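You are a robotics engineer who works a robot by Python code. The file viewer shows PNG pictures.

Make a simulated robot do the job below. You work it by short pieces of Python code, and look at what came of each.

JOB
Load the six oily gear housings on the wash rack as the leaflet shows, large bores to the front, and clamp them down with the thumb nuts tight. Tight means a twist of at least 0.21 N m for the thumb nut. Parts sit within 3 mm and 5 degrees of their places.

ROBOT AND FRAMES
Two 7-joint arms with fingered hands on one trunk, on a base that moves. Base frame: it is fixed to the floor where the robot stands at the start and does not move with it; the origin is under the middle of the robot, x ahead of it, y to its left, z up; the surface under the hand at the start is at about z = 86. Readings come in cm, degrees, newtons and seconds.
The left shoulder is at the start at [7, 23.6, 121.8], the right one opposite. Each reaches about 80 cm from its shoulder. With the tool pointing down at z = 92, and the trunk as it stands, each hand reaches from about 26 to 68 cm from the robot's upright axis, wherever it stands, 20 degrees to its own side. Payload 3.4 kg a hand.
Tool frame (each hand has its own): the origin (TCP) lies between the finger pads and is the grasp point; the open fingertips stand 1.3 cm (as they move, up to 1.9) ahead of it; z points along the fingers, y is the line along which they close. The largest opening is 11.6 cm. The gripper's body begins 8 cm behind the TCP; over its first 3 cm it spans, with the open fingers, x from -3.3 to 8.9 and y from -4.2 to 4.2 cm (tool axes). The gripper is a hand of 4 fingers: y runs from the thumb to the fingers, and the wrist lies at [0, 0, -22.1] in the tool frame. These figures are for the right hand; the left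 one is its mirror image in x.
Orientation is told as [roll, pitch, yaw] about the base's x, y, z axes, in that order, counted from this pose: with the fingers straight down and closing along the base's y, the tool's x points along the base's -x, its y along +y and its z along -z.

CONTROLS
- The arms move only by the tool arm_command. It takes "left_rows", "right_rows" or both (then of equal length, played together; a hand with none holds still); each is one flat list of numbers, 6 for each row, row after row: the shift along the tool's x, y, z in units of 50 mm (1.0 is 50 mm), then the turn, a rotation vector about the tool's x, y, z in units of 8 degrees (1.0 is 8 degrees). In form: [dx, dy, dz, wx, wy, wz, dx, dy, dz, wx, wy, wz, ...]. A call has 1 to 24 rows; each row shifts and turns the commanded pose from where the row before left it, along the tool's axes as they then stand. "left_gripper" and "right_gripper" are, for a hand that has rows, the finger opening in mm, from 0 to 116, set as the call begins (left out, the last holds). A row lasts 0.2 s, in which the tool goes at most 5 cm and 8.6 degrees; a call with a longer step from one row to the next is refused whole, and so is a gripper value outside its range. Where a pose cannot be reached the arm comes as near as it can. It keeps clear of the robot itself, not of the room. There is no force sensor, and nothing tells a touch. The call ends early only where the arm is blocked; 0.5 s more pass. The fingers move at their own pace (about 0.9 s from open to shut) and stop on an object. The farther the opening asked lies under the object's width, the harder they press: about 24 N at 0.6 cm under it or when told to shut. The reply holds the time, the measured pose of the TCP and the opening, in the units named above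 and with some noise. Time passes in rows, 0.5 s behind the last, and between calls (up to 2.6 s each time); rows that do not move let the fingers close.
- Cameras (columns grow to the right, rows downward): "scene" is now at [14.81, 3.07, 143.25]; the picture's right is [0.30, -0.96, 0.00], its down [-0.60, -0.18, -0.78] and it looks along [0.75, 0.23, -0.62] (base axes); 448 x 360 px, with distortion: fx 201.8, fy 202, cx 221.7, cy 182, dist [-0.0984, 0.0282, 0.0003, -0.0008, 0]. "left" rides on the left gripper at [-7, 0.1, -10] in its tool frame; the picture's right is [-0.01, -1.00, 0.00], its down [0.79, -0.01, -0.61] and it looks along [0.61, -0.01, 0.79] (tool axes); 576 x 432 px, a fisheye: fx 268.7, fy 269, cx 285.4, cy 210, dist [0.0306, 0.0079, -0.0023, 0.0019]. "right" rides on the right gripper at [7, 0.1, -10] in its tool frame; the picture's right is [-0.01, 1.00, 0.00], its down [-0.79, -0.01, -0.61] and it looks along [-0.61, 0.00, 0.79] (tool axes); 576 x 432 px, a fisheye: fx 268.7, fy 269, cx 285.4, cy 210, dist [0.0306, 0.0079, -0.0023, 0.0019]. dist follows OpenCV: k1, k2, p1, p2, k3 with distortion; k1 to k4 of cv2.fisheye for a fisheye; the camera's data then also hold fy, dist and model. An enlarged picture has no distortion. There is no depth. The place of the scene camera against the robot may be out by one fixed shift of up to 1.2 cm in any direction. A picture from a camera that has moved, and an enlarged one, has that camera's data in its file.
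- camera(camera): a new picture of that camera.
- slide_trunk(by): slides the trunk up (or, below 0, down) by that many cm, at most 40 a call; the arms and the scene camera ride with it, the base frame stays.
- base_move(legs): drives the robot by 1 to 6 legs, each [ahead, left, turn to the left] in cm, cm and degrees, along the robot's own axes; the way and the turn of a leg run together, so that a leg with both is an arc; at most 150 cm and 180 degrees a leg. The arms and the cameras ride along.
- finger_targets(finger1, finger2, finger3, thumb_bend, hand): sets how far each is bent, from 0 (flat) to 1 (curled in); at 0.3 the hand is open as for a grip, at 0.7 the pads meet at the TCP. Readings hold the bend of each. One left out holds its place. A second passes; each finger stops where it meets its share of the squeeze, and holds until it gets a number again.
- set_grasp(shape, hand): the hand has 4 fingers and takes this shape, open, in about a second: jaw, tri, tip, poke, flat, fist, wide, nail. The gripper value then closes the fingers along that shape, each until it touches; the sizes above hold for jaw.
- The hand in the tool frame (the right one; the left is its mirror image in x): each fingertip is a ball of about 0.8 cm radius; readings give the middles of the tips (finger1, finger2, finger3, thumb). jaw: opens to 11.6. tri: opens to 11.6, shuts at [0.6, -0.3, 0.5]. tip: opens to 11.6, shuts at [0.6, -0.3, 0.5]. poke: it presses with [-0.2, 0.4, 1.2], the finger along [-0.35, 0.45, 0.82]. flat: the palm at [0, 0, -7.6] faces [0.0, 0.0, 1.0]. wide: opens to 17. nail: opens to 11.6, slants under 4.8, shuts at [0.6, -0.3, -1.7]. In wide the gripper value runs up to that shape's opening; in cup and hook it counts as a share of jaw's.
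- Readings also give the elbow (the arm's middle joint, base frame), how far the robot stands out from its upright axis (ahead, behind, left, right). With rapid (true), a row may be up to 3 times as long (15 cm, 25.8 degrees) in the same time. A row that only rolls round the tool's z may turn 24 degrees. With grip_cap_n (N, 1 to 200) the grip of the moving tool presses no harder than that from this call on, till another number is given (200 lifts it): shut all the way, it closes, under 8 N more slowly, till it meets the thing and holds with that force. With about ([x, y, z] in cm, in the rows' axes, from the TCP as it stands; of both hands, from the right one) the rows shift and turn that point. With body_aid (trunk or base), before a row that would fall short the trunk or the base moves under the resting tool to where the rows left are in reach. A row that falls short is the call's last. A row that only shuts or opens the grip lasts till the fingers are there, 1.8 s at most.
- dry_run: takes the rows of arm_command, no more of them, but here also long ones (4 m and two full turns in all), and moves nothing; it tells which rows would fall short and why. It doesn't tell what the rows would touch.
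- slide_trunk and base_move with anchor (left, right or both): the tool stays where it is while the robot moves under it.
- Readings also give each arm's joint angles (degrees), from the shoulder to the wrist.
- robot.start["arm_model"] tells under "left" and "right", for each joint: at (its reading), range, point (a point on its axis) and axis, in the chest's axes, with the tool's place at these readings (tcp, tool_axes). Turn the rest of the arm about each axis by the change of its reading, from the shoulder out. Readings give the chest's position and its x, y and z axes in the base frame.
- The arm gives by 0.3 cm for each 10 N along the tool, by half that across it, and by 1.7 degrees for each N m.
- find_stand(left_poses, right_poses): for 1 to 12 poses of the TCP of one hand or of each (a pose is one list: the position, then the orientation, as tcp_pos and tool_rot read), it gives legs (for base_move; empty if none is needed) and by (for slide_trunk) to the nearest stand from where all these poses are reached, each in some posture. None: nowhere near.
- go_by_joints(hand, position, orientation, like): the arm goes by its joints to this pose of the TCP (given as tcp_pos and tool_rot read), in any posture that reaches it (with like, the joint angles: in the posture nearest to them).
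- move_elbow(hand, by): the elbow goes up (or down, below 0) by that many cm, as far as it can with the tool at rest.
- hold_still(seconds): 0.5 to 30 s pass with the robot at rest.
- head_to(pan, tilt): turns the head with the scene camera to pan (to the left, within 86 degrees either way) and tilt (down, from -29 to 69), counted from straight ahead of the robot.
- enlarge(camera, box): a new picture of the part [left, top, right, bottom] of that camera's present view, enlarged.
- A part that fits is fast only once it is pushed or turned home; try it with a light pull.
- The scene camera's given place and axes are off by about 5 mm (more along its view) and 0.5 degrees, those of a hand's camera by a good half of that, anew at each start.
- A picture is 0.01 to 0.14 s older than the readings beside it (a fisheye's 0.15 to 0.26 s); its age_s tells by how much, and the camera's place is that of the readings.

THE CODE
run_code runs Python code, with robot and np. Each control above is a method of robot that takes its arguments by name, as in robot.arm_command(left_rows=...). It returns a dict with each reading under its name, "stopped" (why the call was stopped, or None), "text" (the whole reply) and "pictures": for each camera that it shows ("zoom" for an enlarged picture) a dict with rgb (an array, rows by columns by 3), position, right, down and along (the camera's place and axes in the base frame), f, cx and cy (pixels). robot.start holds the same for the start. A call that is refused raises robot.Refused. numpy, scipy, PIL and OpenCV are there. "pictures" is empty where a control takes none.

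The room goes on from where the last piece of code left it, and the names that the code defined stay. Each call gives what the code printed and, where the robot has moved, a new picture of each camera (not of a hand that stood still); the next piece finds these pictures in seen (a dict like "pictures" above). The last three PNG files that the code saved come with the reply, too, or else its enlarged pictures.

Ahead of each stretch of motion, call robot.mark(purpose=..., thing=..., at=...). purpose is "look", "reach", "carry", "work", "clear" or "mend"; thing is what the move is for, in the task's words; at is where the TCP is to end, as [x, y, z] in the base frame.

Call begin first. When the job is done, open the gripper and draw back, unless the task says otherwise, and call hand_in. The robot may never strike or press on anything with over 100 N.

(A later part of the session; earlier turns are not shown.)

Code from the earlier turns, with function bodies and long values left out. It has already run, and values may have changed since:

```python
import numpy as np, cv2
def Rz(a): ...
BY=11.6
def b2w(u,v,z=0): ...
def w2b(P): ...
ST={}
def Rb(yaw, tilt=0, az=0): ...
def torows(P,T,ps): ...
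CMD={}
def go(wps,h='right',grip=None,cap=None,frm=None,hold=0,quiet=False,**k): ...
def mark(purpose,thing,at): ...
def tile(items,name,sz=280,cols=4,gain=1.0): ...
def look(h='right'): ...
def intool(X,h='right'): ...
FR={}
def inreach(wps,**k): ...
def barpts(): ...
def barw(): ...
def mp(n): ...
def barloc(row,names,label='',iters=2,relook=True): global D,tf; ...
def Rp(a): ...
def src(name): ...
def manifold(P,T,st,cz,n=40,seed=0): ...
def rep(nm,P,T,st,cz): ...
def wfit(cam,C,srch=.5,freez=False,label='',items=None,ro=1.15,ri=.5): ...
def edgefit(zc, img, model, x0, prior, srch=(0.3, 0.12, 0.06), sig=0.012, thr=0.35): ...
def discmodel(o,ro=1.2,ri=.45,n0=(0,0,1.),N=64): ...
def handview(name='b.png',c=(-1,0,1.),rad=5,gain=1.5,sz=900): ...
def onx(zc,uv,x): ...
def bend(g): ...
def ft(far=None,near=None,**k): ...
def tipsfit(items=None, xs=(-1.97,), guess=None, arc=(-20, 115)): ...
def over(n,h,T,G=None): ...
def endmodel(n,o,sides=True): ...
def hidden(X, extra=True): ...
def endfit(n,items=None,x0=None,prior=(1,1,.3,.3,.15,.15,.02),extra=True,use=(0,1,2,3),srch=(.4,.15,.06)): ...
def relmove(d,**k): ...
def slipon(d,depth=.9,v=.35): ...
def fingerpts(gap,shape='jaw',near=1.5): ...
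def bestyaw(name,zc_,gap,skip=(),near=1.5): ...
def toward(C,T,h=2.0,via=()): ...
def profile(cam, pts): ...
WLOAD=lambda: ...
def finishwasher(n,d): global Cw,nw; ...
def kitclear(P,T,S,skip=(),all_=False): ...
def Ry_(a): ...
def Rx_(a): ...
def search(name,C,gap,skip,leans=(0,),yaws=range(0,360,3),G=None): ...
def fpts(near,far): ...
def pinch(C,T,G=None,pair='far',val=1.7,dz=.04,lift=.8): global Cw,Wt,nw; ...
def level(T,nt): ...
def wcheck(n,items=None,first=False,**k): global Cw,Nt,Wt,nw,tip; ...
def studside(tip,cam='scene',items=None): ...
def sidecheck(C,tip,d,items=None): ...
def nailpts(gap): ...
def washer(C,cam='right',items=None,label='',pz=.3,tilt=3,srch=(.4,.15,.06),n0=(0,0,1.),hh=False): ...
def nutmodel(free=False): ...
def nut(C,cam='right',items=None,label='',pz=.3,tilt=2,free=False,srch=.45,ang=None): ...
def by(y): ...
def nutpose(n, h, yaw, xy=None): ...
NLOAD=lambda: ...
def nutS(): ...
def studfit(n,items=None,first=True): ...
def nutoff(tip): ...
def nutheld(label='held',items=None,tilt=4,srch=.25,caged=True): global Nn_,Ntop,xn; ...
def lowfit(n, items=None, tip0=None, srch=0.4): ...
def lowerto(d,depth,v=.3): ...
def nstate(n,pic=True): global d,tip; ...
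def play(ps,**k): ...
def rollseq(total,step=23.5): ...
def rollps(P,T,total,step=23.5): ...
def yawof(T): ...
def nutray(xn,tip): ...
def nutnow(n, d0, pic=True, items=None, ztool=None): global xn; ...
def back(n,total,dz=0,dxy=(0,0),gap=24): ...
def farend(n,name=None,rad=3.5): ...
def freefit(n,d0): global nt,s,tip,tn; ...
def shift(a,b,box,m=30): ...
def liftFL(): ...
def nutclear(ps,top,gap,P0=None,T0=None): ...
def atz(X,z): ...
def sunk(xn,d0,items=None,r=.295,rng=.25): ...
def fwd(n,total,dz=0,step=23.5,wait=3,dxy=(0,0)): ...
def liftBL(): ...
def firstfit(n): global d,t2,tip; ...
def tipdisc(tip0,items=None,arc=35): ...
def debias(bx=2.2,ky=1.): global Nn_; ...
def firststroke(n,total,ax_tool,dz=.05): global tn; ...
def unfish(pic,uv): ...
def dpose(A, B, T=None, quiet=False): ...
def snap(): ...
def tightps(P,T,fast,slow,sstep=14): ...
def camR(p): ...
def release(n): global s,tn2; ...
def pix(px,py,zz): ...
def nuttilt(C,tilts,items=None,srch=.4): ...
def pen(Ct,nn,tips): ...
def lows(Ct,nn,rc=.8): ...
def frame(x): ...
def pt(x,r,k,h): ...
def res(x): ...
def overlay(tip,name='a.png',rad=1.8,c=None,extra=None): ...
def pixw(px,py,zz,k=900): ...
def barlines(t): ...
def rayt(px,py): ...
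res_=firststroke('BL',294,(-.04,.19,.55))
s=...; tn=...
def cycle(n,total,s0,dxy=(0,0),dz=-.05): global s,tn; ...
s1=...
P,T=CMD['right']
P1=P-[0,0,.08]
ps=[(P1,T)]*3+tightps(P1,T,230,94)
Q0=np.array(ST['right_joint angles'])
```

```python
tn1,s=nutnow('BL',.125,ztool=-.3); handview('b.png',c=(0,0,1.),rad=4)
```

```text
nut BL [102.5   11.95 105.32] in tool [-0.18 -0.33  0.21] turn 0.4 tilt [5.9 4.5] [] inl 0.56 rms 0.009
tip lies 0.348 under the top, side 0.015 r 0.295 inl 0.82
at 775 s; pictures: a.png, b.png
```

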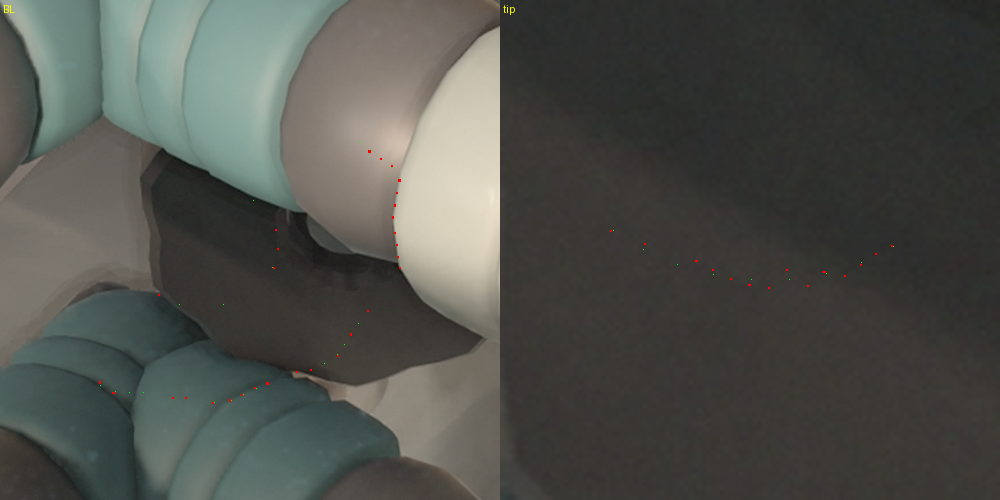

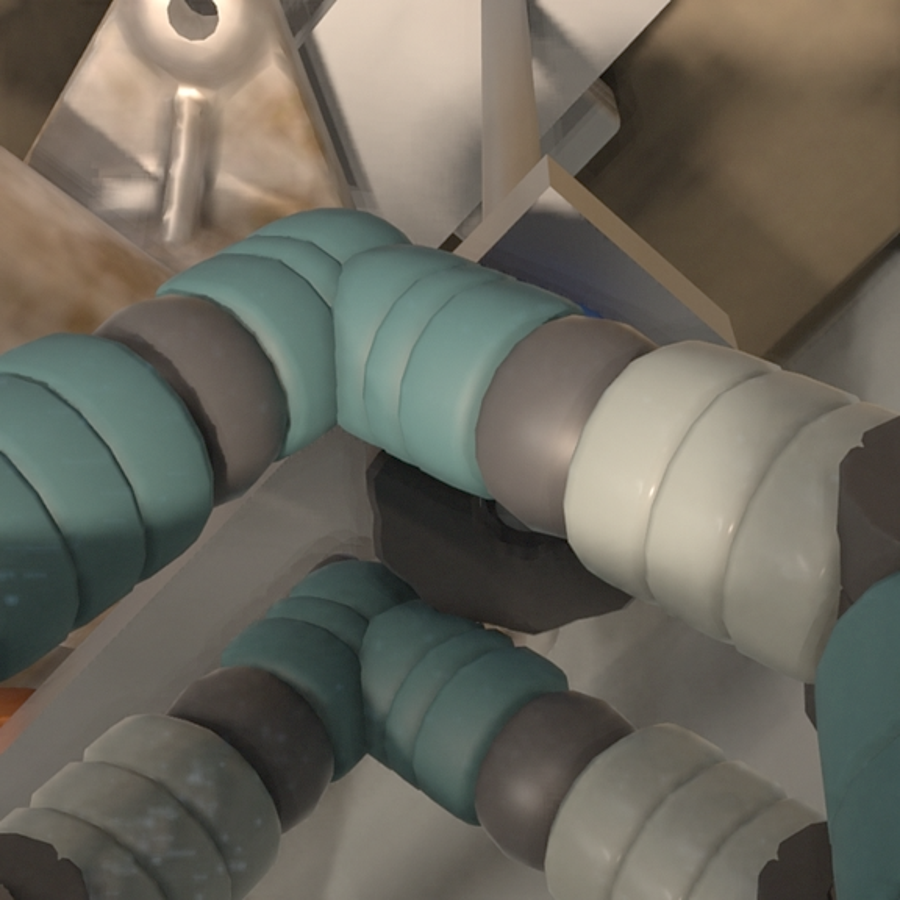

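```python
P,T=CMD['right']; Pg=P+[0,0,1.9]
mark('mend','thumb nut',Pg); play([(P+[0,0,.9]+b2w(-.25,-.2,0),T),(Pg+b2w(-.15,-.1,0),T)])
play([(Pg,T)],right_gripper=24)
look(); items=[]; xn=nut(b2w(103.15,12.7,105.2),items=items,label='BL',pz=.1,tilt=.5,srch=.6); s=sunk(xn,.13,items); tile(items,'a.png',sz=450,gain=1.6); handview('b.png',c=(0,0,2.),rad=5.5); print(intool(atz(xn[:3],105.2)))
```

```text
2 rows; err [-0.13 -0.07 -0.07] rot err [0.2  0.2  0.11] None
t=777.0 right tcp [ 98.23  32.92 106.87] bench [102.84  12.5  106.87] rot [ -0.2   0.2 -50.1] gap 0.0 q [ 18 104 -78  47 -33  63 158] elbow [ 76.   5. 141.] chest z 137.18
1 rows; err [-0.12 -0.    0.08] rot err [0.2  0.2  0.01] None
t=777.7 right tcp [ 98.36  33.12 107.02] bench [103.01  12.67 107.02] rot [ -0.2   0.2 -50. ] gap 2.18 q [ 18 103 -78  46 -34  64 158] elbow [ 76.   5. 141.] chest z 137.19
nut BL [103.25  12.76 105.14] in tool [-0.01  0.09  1.71] turn 35.5 tilt [ 0.2 -0.7] [] inl 0.47 rms 0.008
tip lies 0.074 under the top, side 0.002 r 0.295 inl 0.35
[0.03 0.1  1.65]
at 778 s; pictures: scene, right, left, a.png, b.png
```

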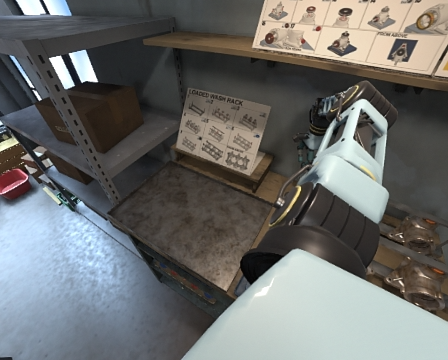

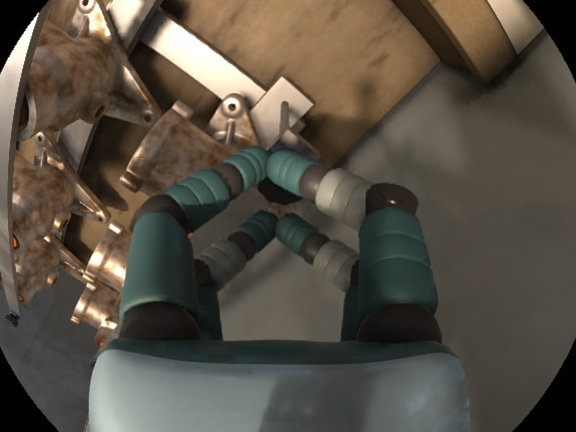

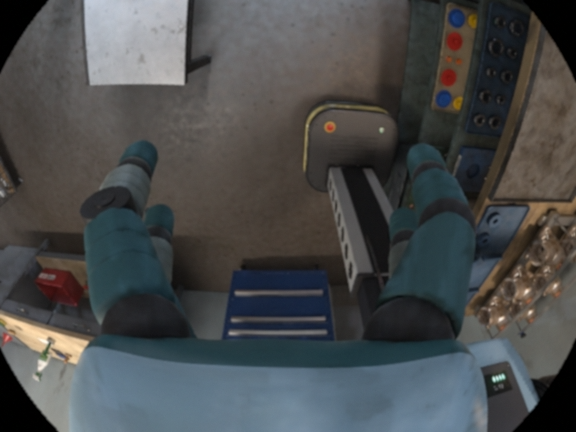

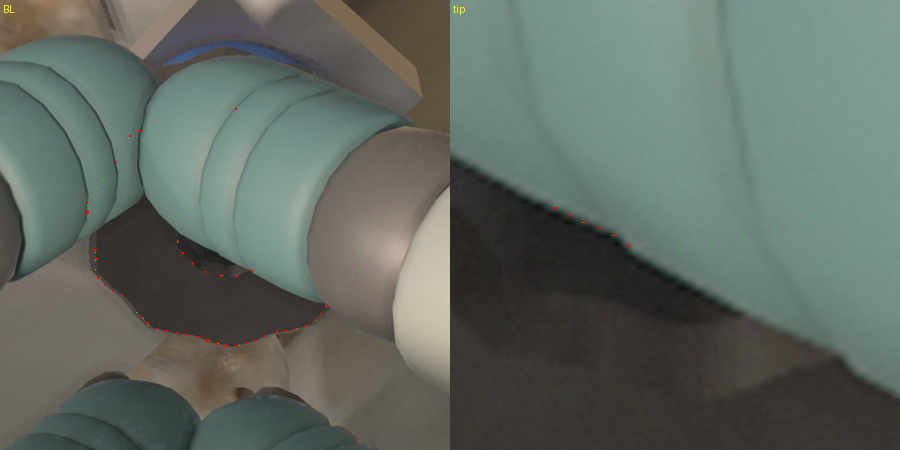

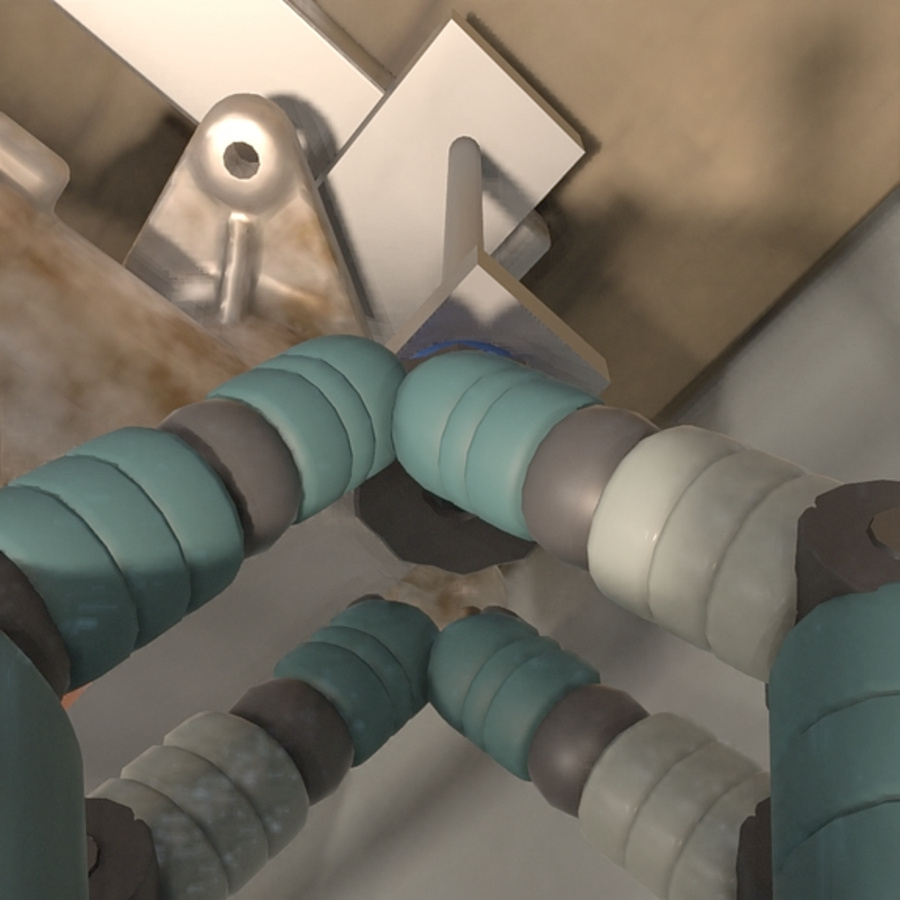

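```python
look(); items=[]; xn=nut(b2w(103.2,12.72,105.2),items=items,label='BL',pz=.1,tilt=.5,srch=.4); s=sunk(xn,.13,items); tile(items,'a.png',sz=450,gain=1.6); handview('b.png',c=(0,0,2.),rad=5.5); print(intool(atz(xn[:3],105.2)),ST['right_fingertips'])
```

```text
nut BL [103.11  12.93 105.44] in tool [0.22 0.09 1.41] turn 34.3 tilt [ 0.  -0.2] [] inl 0.47 rms 0.009
tip lies 0.024 under the top, side -0.000 r 0.295 inl 0.35
[0.07 0.09 1.65] [[1.83, 1.71, 0.4], [-1.81, 1.72, 0.39], [-1.85, -1.65, 0.48], [1.9, -1.9, 0.35]]
at 778 s; pictures: a.png, b.png
```

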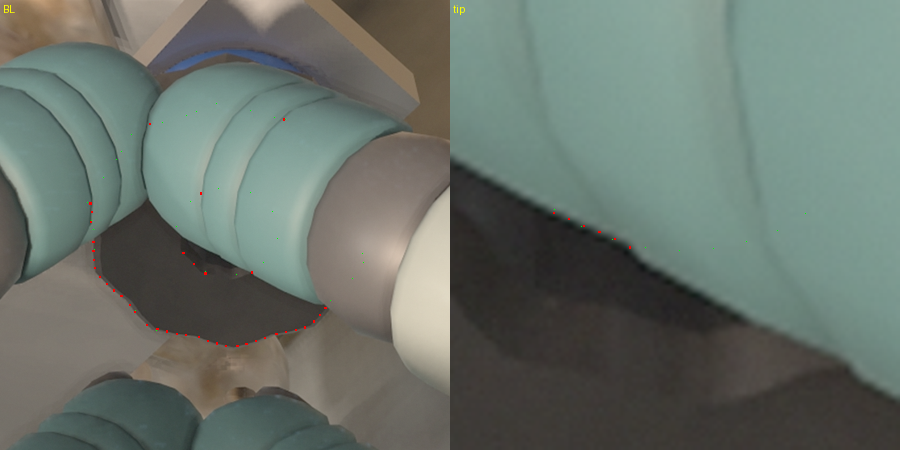

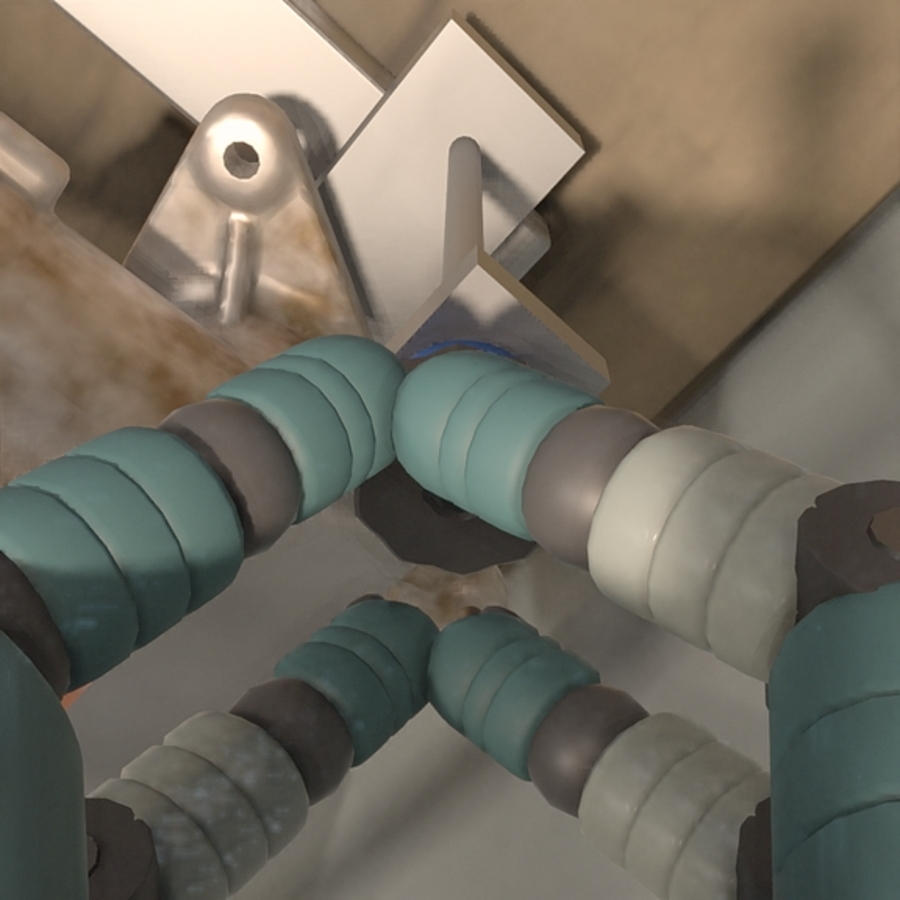

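```python
P,T=CMD['right']; P1=P+T@np.array([.03,.05,0]); ps=rollps(P,T,-100); T1=ps[-1][1]
ps+=[(P1-[0,0,.6],T1@Rz(-6)),(P1-[0,0,1.4],T1@Rz(-10)),(P1-[0,0,2.05],T1@Rz(-12))]
mark('mend','thumb nut',ps[-1][0]); play(ps)
```

```text
9 rows; err [ 0.03 -0.05  0.02] rot err [-0.1  -0.2   0.01] None
t=780.1 right tcp [ 98.52  33.16 104.91] bench [103.18  12.67 104.91] rot [ 0.1 -0.2 62. ] gap 2.5 q [ 33 100 -87  44 -40  63  48] elbow [ 76.   5. 139.] chest z 137.19
at 780 s; pictures: scene, right
```

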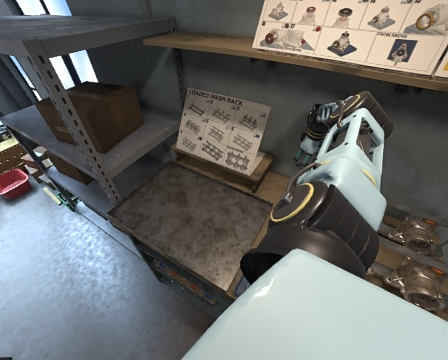

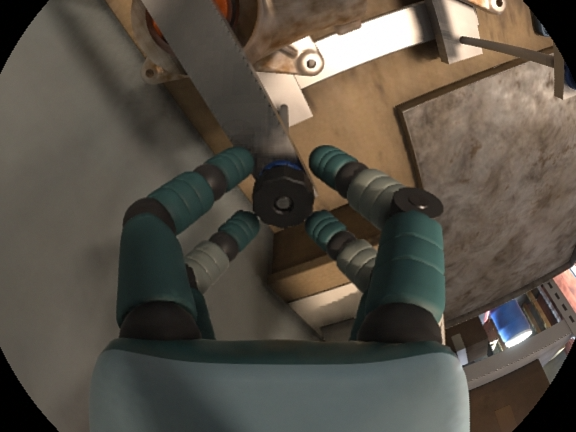

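```python
tn,s=nutnow('BL',.13,ztool=-.3); print(intool(atz(xn[:3],FR['right'][0][2]+.33)),ST['right_fingertips']); handview('b.png',c=(0,0,1.),rad=5)
```

```text
nut BL [103.04  12.46 105.52] in tool [ 0.29  0.1  -0.65] turn 34.4 tilt [1.  3.5] [] inl 0.74 rms 0.010
tip lies 0.155 under the top, side -0.002 r 0.295 inl 1.00
[ 0.06  0.09 -0.33] [[1.9, 1.98, 0.53], [-1.87, 1.93, 0.36], [-1.87, -2.07, 0.5], [1.89, -2.06, 0.36]]
at 780 s; pictures: a.png, b.png
```

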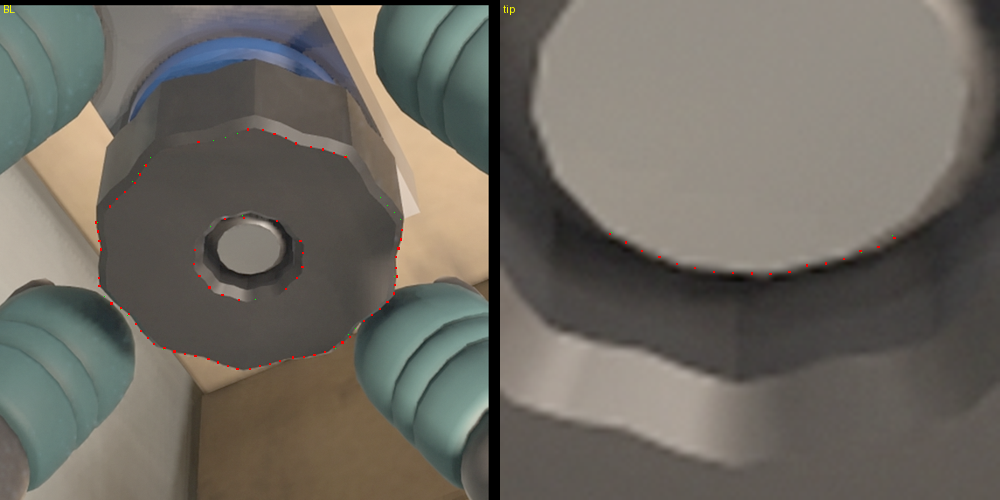

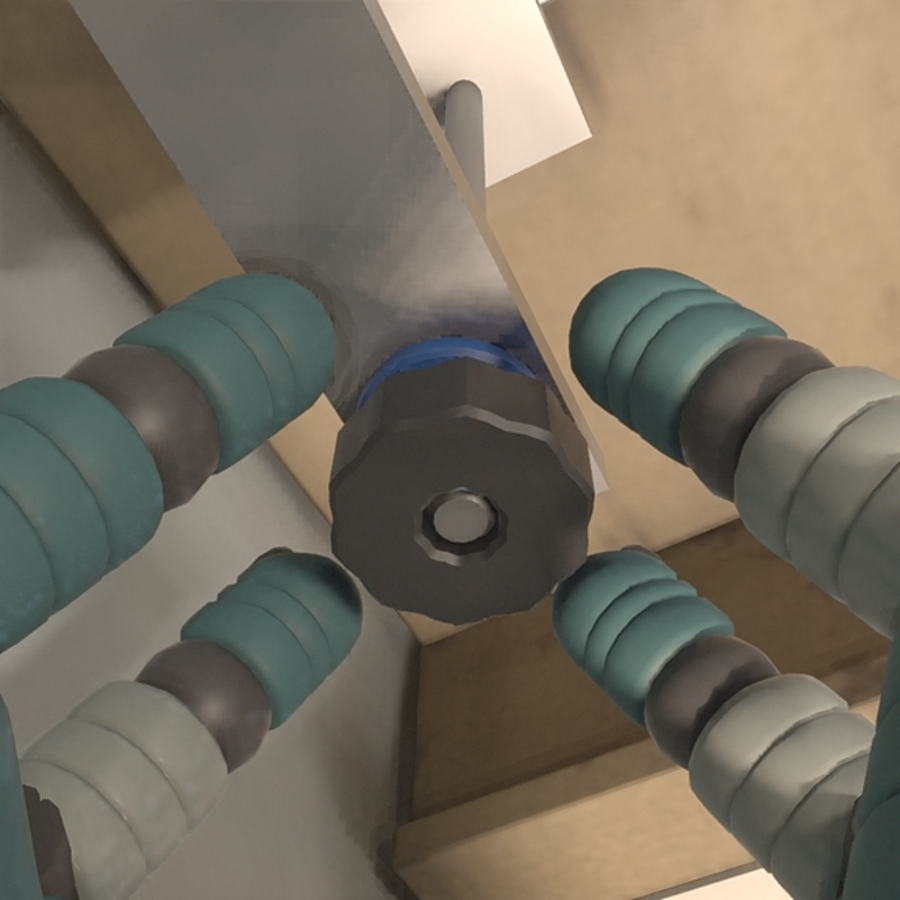

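```python
P,T=CMD['right']; P1=P+T@np.array([.02,.07,0]); ps=[(P1,T)]*3+tightps(P1,T,0,84,12)
mark('work','thumb nut',P1); r=play(ps,right_gripper=0); Q0=np.array(ST['right_joint angles']); print(Q0,ST['right_fingertips'],'turn if no slip',(tn-84)%36)
```

```text
10 rows; err [-0.2  -0.87  0.61] rot err [ 0.    0.   -0.29] None
t=783.6 right tcp [ 98.39  32.31 105.5 ] bench [102.88  11.87 105.5 ] rot [  0.    0.  -21.7] gap 0.01 q [ 23 101 -82  44 -35  62 130] elbow [ 76.   5. 140.] chest z 137.22
[ 22.7 100.7 -82.   44.3 -35.4  62.3 129.6] [[1.91, -0.61, -0.1], [-1.88, -0.4, -0.02], [-1.89, -0.77, 0.6], [1.8, -1.1, 0.42]] turn if no slip 22.414578477541667
at 784 s; pictures: scene, right, left
```

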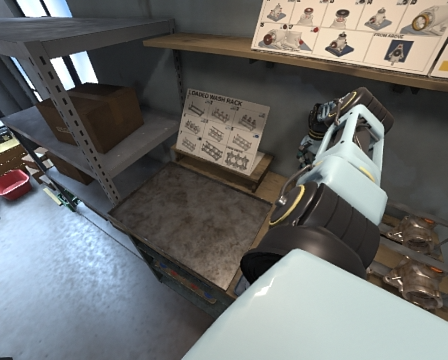

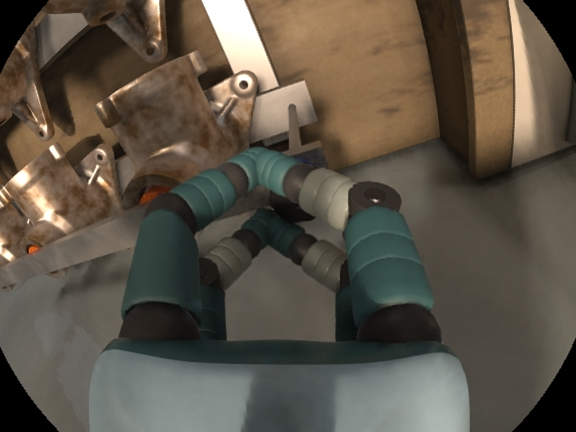

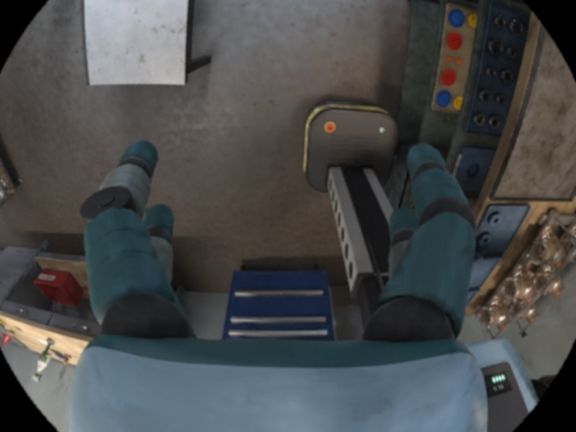

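```python
P,T=CMD['right']; Pg=P+[0,0,2.0]
mark('mend','thumb nut',Pg); play([(P+[0,0,1.1]+b2w(-.1,-.45,0),T),(Pg+b2w(-.05,-.2,0),T)])
play([(Pg,T)]*2,right_gripper=42)
```

```text
2 rows; err [-0.09  0.06  0.13] rot err [ 0.1  -0.1   0.31] None
t=785.8 right tcp [ 98.3   33.04 107.02] bench [102.94  12.6  107.02] rot [ -0.1  -0.1 -22.3] gap 0.01 q [ 22 104 -80  47 -36  63 131] elbow [ 76.   5. 141.] chest z 137.2
2 rows; err [ 0.05 -0.02  0.1 ] rot err [0.1  0.   0.41] None
t=786.8 right tcp [ 98.46  33.19 106.99] bench [103.12  12.71 106.99] rot [ -0.1   0.  -22.4] gap 4.05 q [ 22 103 -79  46 -37  64 132] elbow [ 76.   5. 141.] chest z 137.26
at 787 s; pictures: scene, right, left
```

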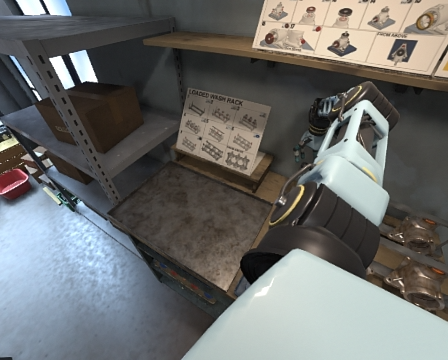

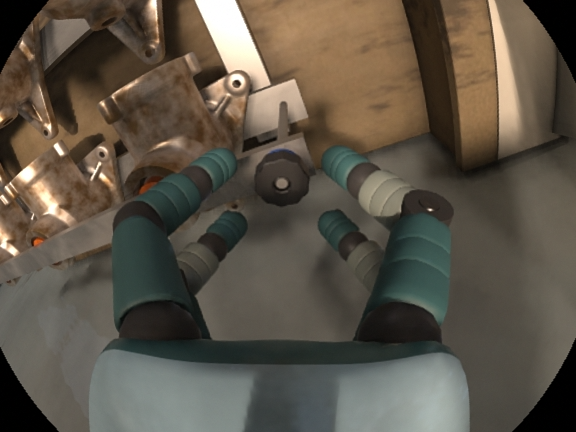

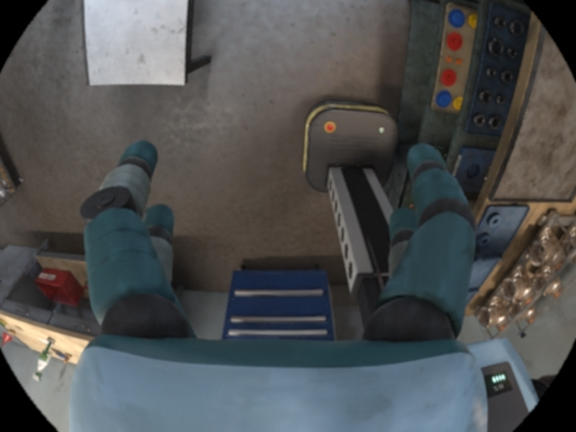

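```python
look(); items=[]; xn=nut(b2w(103.15,12.72,105.2),items=items,label='BL',pz=.1,tilt=.5,srch=.5); s=sunk(xn,.14,items); tile(items,'a.png',sz=450,gain=1.6); handview('b.png',c=(0,0,2.),rad=5.5); print(intool(atz(xn[:3],105.2)),ST['right_fingertips'],'turned',(tn-xn[3])%36)
P,T=CMD['right']
for rows in ([0,0,0,0,0,2.0],):
    try: print(robot.dry_run(right_rows=rows,about=[1.85,0,0])['text'])
    except Exception as e: print('refused',e)
```

```text
nut BL [103.08  12.78 105.59] in tool [0.14 0.01 1.27] turn 23.7 tilt [ 2.9 -2.9] [] inl 0.80 rms 0.010
tip lies 0.149 under the top, side 0.001 r 0.295 inl 1.00
[-0.11 -0.    1.65] [[1.88, 2.82, 0.45], [-1.82, 2.83, 0.52], [-1.91, -2.8, 0.51], [1.8, -2.91, 0.44]] turned 10.708985232121048
every row is in reach
right fingertips at the last pose, as now bent (base frame): [[97.8, 36.0, 106.4], [101.2, 34.3, 106.4], [98.7, 29.3, 106.4], [95.4, 30.8, 106.4]]
at 787 s; pictures: scene, a.png, b.png
```

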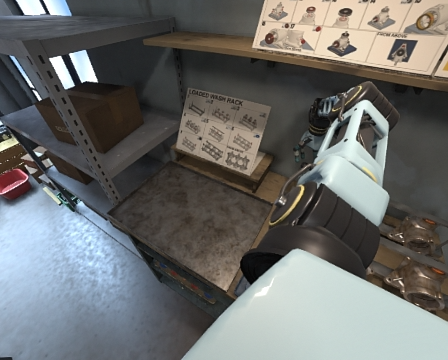

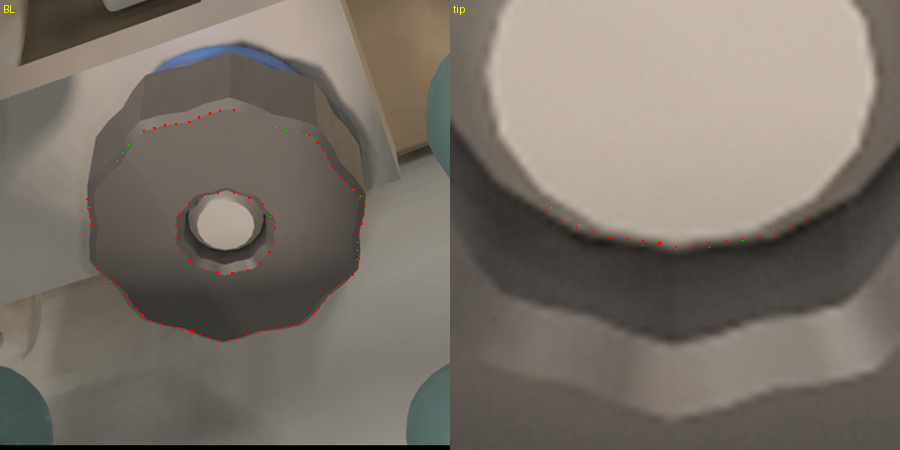

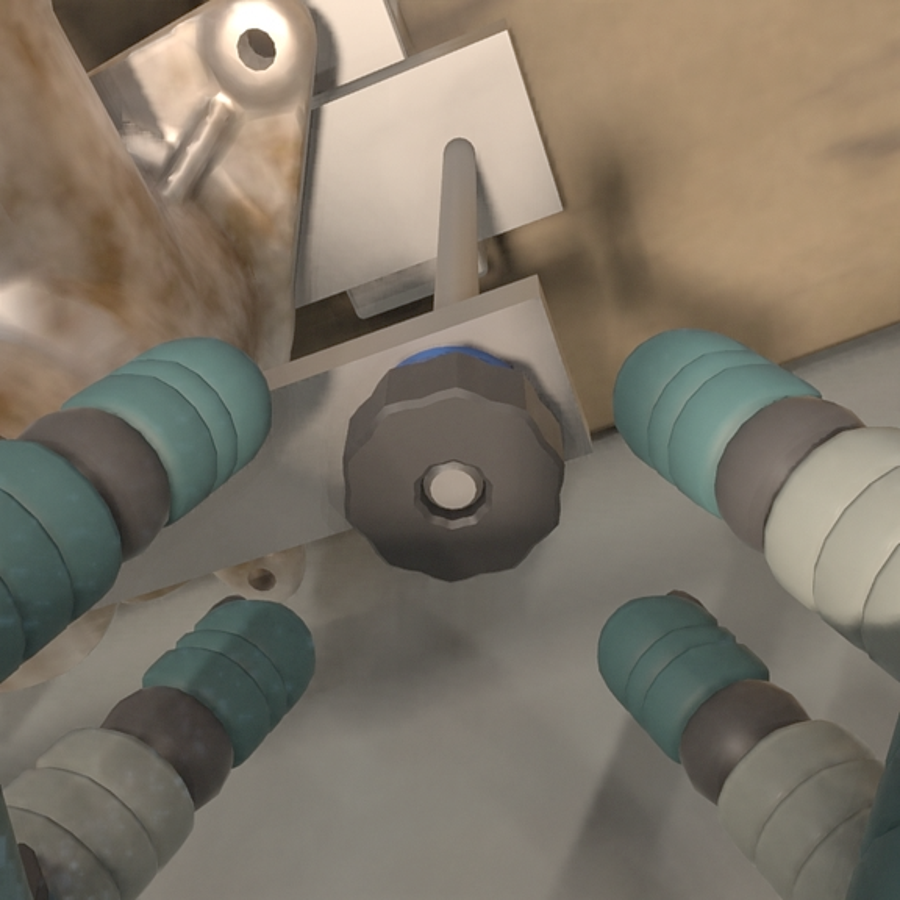

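```python
def pairpose(Cn,turn,ynear,ztop=-.17):
    # yaw near ynear at which the near finger pair lies in two opposite scallops
    y=(turn+18-BY-90)%36; y=y+36*round((ynear-y)/36); T1=Rb(y); return Cn-T1@np.array([1.86,0,ztop]),T1
Pm,Tm=FR['right']; P,T=CMD['right']; Cn=P+Tm@np.array([-.06,0,1.6]); Pg,Tg=pairpose(Cn,xn[3],12); print(w2b(Cn),w2b(Pg),yawof(Tg))
wps=[(np.r_[Pg[:2],P[2]-.15],Tg,1.2),(Pg,Tg,.8)]
if inreach(wps,w=8.3,rad=.2,ramp=1):
    mark('reach','thumb nut',Pg); go(wps,frm=CMD['right'],w=8.3,rad=.2,ramp=1)
```

```text
[103.13  12.71 105.29] [104.95  13.1  105.12] 12.105593245420616
dry 8 rows: every row is in reach
8 rows; err [ 0.    0.01 -0.02]
t=789.0 right tcp [100.17  33.95 105.1 ] bench [104.95  13.11 105.1 ] rot [ 0.   0.2 12. ] gap 4.09 q [ 24  91 -76  26 -42  71  92] elbow [ 76.   7. 136.] chest z 137.26
at 789 s; pictures: scene, right
```

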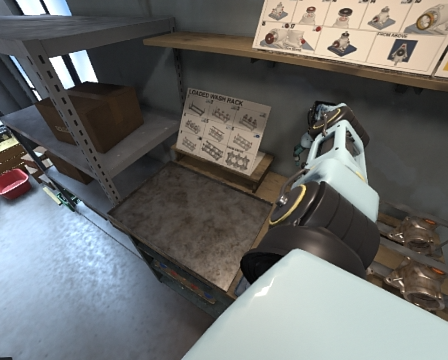

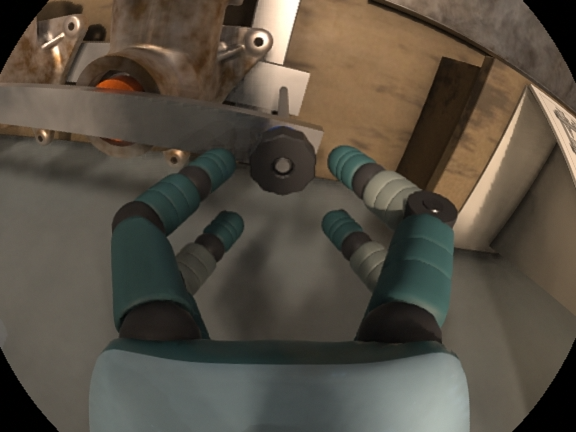

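```python
def pairfit(n,d0=.14):
    global xn,s
    look(); P,T=FR['right']; items=[]; xn=nut(P+T@np.array([1.86,0,-.17]),items=items,label=n,pz=.1,tilt=.7,srch=.35); s=sunk(xn,d0,items); tile(items,'a.png',sz=450,gain=1.6); handview('b.png',c=(1.5,0,1.),rad=5)
    print('at z -0.17:',intool(atz(xn[:3],P[2]+.17)),'at 105.2:',intool(atz(xn[:3],105.2)),ST['right_fingertips']); return xn[3]%36
tn=pairfit('BL')
```

```text
nut BL [103.06  12.73 105.57] in tool [ 2.06  0.09 -0.46] turn 22.4 tilt [ 3.8 -0.4] [] inl 0.82 rms 0.010
tip lies 0.160 under the top, side 0.040 r 0.295 inl 0.94
at z -0.17: [ 1.9   0.09 -0.16] at 105.2: [ 1.86  0.09 -0.09] [[1.92, 2.83, 0.52], [-1.92, 2.98, 0.44], [-1.92, -2.89, 0.4], [1.8, -2.91, 0.44]]
at 789 s; pictures: a.png, b.png
```

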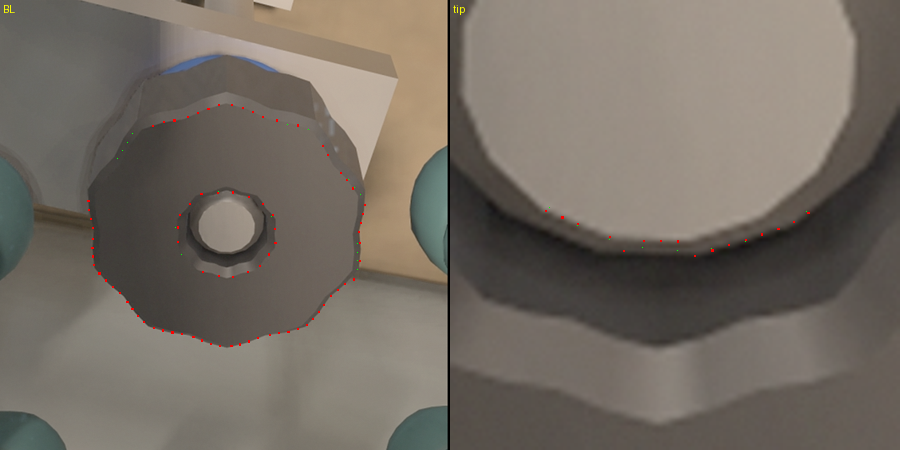

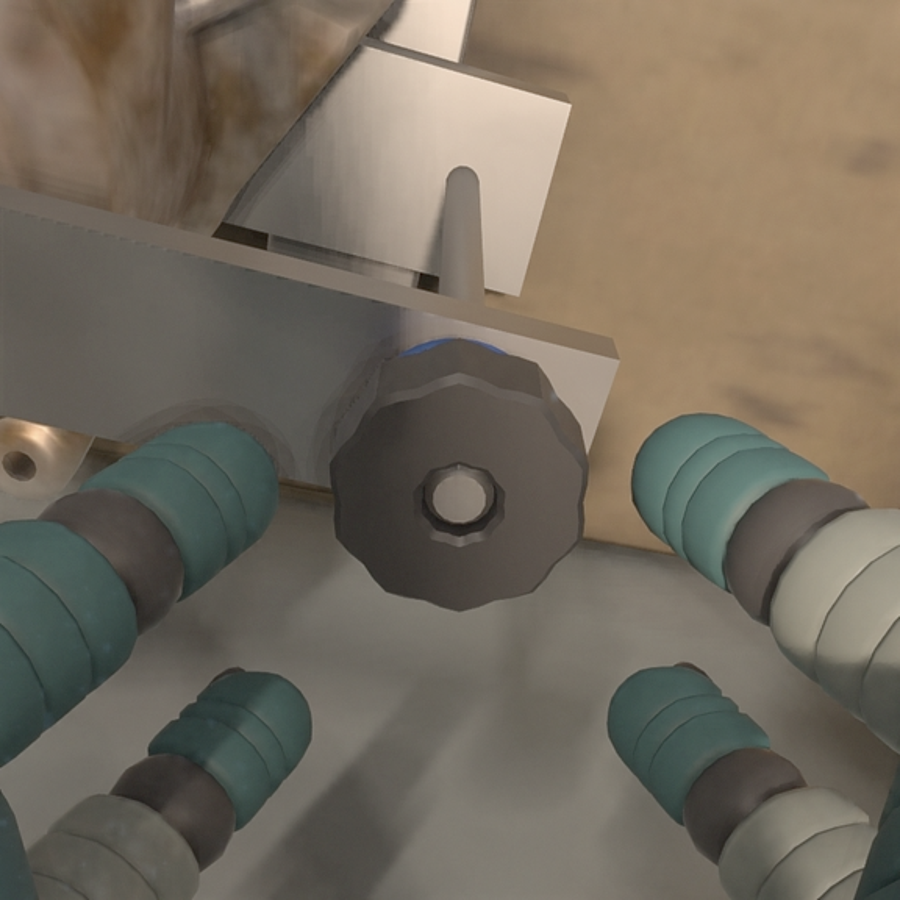

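```python
def twist(ang,ax=(1.87,.07,0),step=6.):
    P,T=CMD['right']; A=P+T@np.array(ax); n=int(np.ceil(ang/step)); ps=[]
    for i in range(1,n+1): R=Rz(-ang*i/n); ps.append((A+R@(P-A),R@T))
    t=robot.dry_run(right_rows=torows(P,T,ps))['text'].split('\n')[0]
    if 'every row' not in t: print(t); return
    mark('work','thumb nut',ps[-1][0]); return play(ps)
mark('work','thumb nut',CMD['right'][0]); ft(near=0.0); twist(30); Q0=np.array(ST['right_joint angles']); print(Q0,ST['right_fingertips'])
```

```text
t=790.3 gap 2.36 bend [0.57, 0.56, 0.56, 0.69] tips [[1.83, 2.59, 0.72], [-1.92, 2.98, 0.44], [-1.92, -2.89, 0.4], [1.91, -1.2, 0.68]] None
5 rows; err [-0.02 -0.64  0.15] rot err [ 0.4  -0.   -0.69] None
t=791.8 right tcp [100.39  32.34 105.27] bench [104.84  11.49 105.27] rot [ -0.4   0.  -17.2] gap 2.36 q [ 21  93 -78  28 -36  69 120] elbow [ 76.   7. 136.] chest z 137.19
[ 20.8  92.6 -77.6  28.2 -36.3  69.3 120.5] [[1.83, 2.59, 0.72], [-1.92, 2.98, 0.44], [-1.92, -2.89, 0.4], [1.7, -1.21, 0.61]]
at 792 s; pictures: scene, right
```

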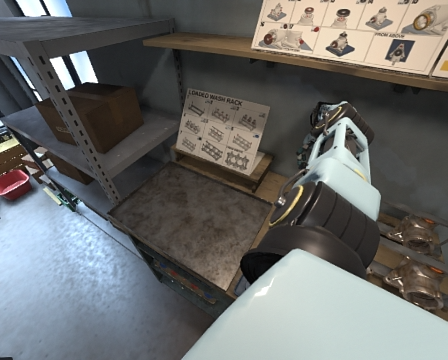

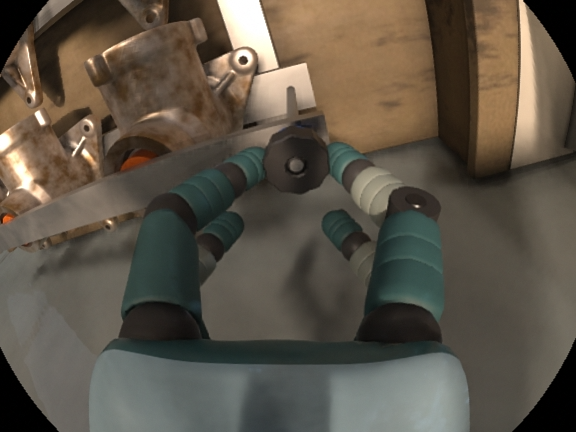

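```python
tn1=pairfit('BL'); print('nut turned',(tn-tn1)%36)
```

```text
nut BL [102.58  11.76 105.3 ] in tool [ 2.15 -0.27 -0.11] turn 27.6 tilt [-0.1  0.4] [] inl 0.39 rms 0.011
tip lies -0.096 under the top, side 0.003 r 0.295 inl 0.94
at z -0.17: [ 2.18 -0.27 -0.17] at 105.2: [ 2.1  -0.28 -0.01] [[1.83, 2.59, 0.72], [-1.92, 2.98, 0.44], [-1.92, -2.89, 0.4], [1.7, -1.21, 0.61]]
nut turned 30.796652768089928
at 792 s; pictures: a.png, b.png
```

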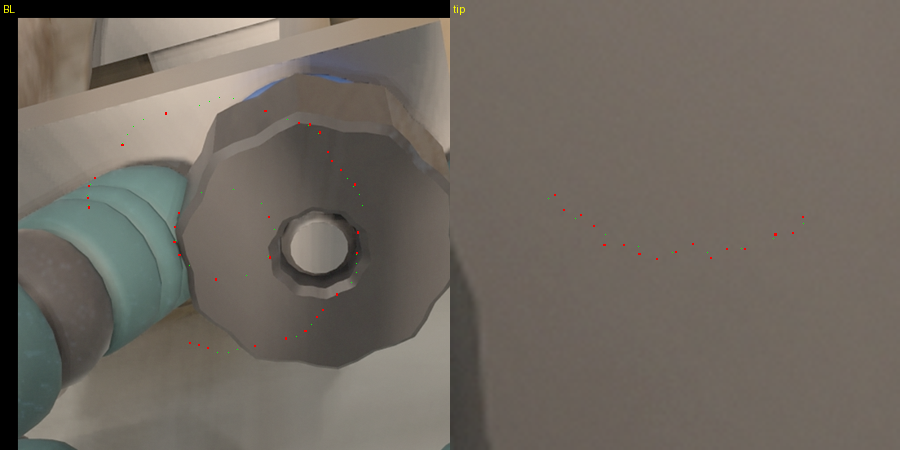

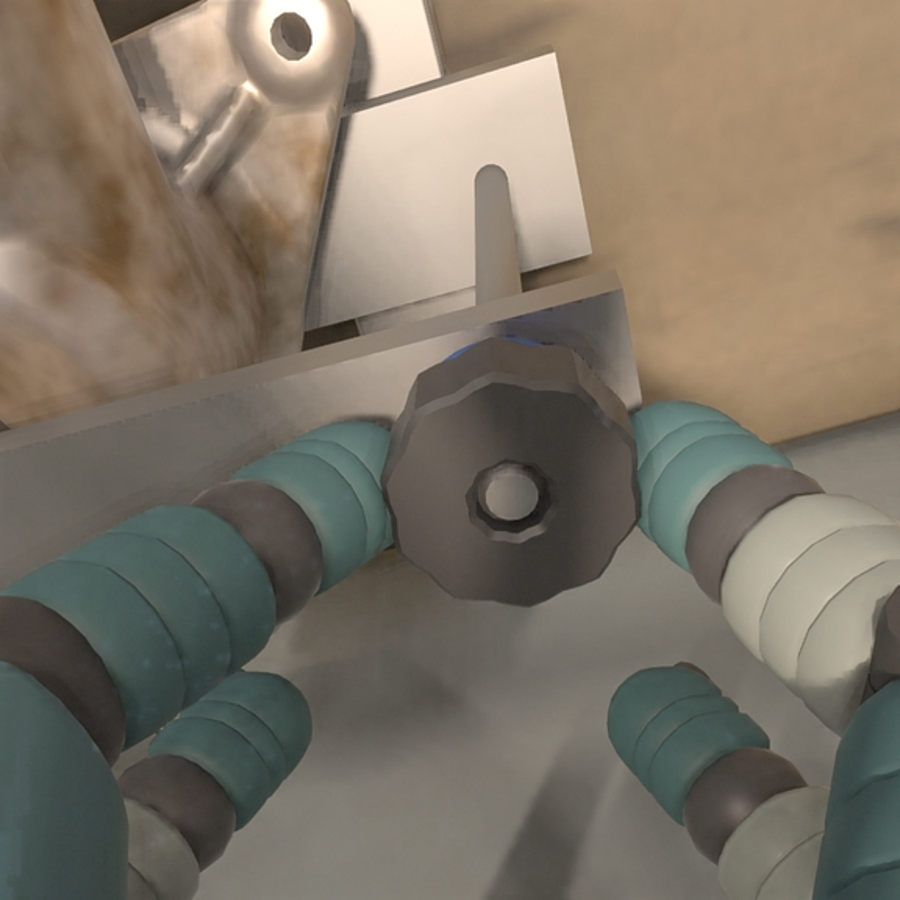

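```python
def pairfit(n,d0=.14,y=0.,x=1.86):
    global xn,s
    look(); P,T=FR['right']; items=[]; xn=nut(P+T@np.array([x,y,-.17]),items=items,label=n,pz=.1,tilt=.7,srch=.35); s=sunk(xn,d0,items); tile(items,'a.png',sz=450,gain=1.6); handview('b.png',c=(1.5,0,1.),rad=5)
    print('at z -0.17:',intool(atz(xn[:3],P[2]+.17)),ST['right_fingertips']); return xn[3]%36
tn1=pairfit('BL',y=.7); print('nut turned',(tn-tn1)%36,'hand yaw',yawof(FR['right'][1]),'cmd',yawof(CMD['right'][1]))
```

```text
nut BL [102.95  12.66 105.6 ] in tool [ 2.07  0.68 -0.42] turn 3.3 tilt [ 3.5 -0.1] [] inl 0.74 rms 0.009
tip lies 0.176 under the top, side -0.005 r 0.295 inl 0.94
at z -0.17: [ 1.94  0.69 -0.18] [[1.83, 2.59, 0.72], [-1.92, 2.98, 0.44], [-1.92, -2.89, 0.4], [1.7, -1.21, 0.61]]
nut turned 19.136969669596002 hand yaw -17.143719291109583 cmd -17.89440675457938
at 792 s; pictures: a.png, b.png
```

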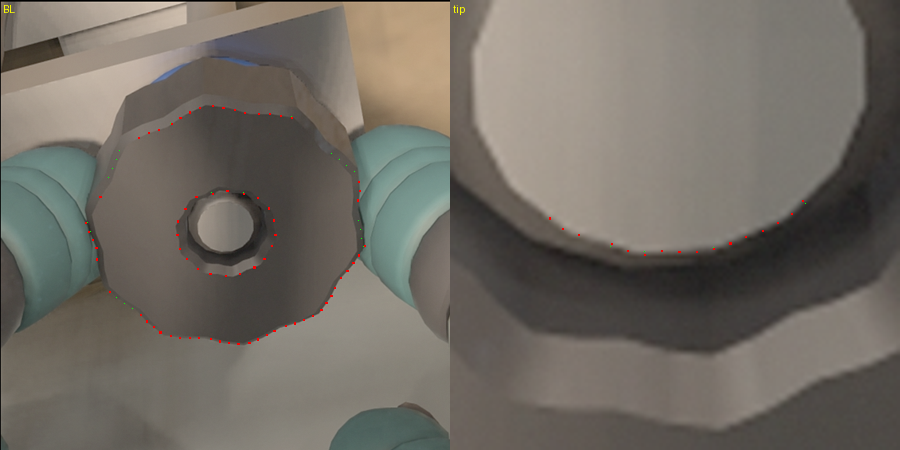

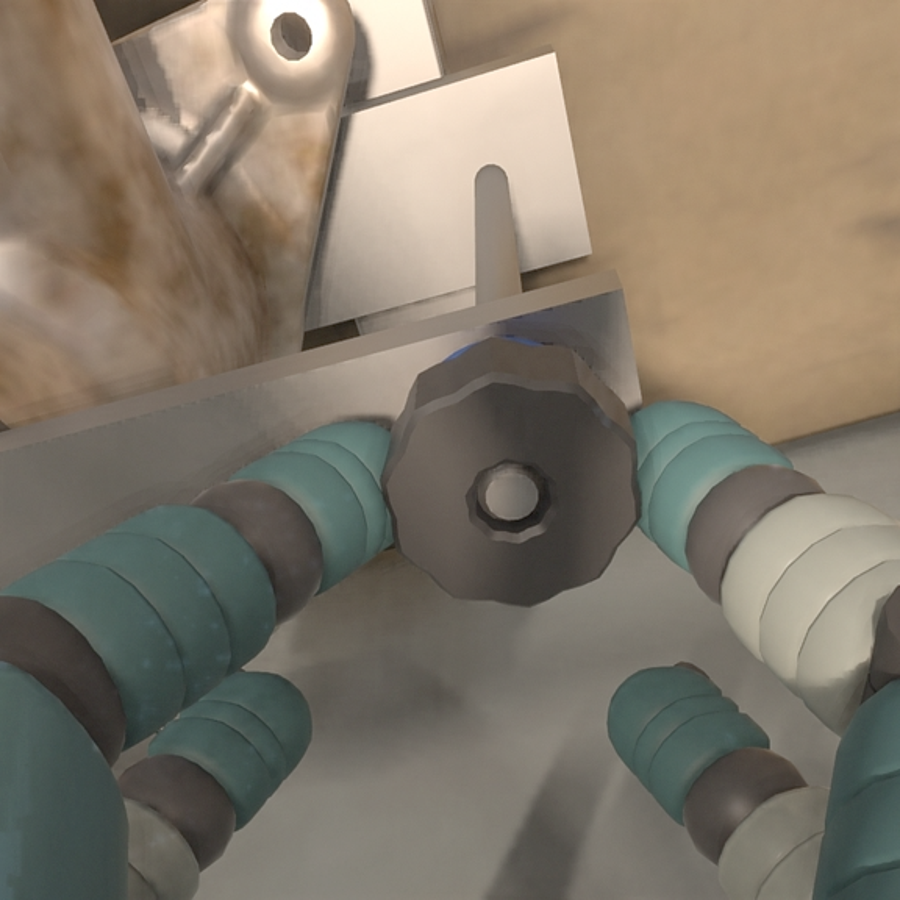

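```python
twist(30); Q0=np.array(ST['right_joint angles']); print(Q0,ST['right_fingertips'])
```

```text
5 rows; err [ 0.04 -0.79  0.63] rot err [-0.3   0.2   0.11] None
t=793.9 right tcp [100.09  31.32 105.75] bench [104.34  10.55 105.75] rot [  0.3   0.2 -48. ] gap 1.76 q [ 18  98 -81  36 -29  65 150] elbow [ 76.   6. 138.] chest z 137.25
[ 17.6  97.5 -80.7  35.6 -29.4  65.4 150.4] [[1.86, 2.03, 0.77], [-1.92, 2.98, 0.44], [-1.92, -2.89, 0.4], [1.92, -1.24, 0.62]]
at 794 s; pictures: scene, right
```

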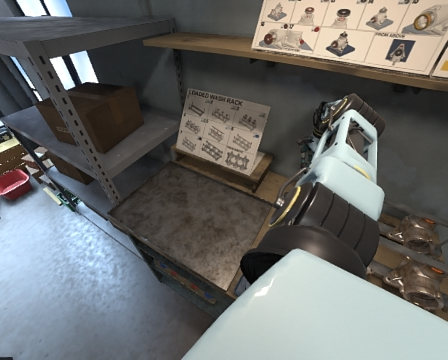

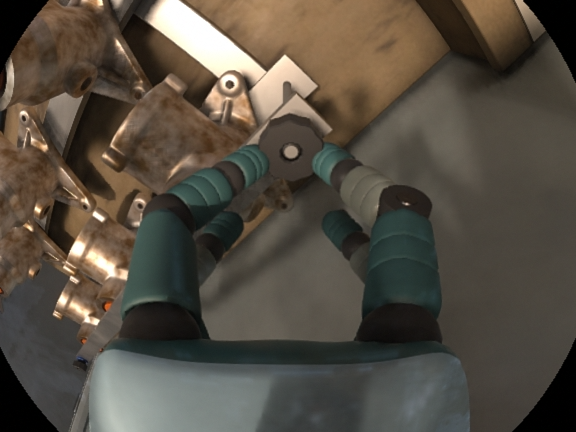

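```python
f=np.array(ST['right_fingertips']); tn2=pairfit('BL',y=(f[0,1]+f[3,1])/2); print('nut turned',(tn1-tn2)%36,'hand yaw',yawof(FR['right'][1]),'cmd',yawof(CMD['right'][1]))
```

```text
nut BL [103.68  12.88 105.81] in tool [ 1.85  0.86 -0.31] turn 26.9 tilt [ 3.5 -0.6] [] inl 0.36 rms 0.009
tip lies -0.141 under the top, side 0.007 r 0.295 inl 0.65
at z -0.17: [ 1.77  0.87 -0.16] [[1.86, 2.03, 0.77], [-1.92, 2.98, 0.44], [-1.92, -2.89, 0.4], [1.92, -1.24, 0.62]]
nut turned 12.386041901327118 hand yaw -47.98268786973691 cmd -47.89440675457938
at 794 s; pictures: a.png, b.png
```

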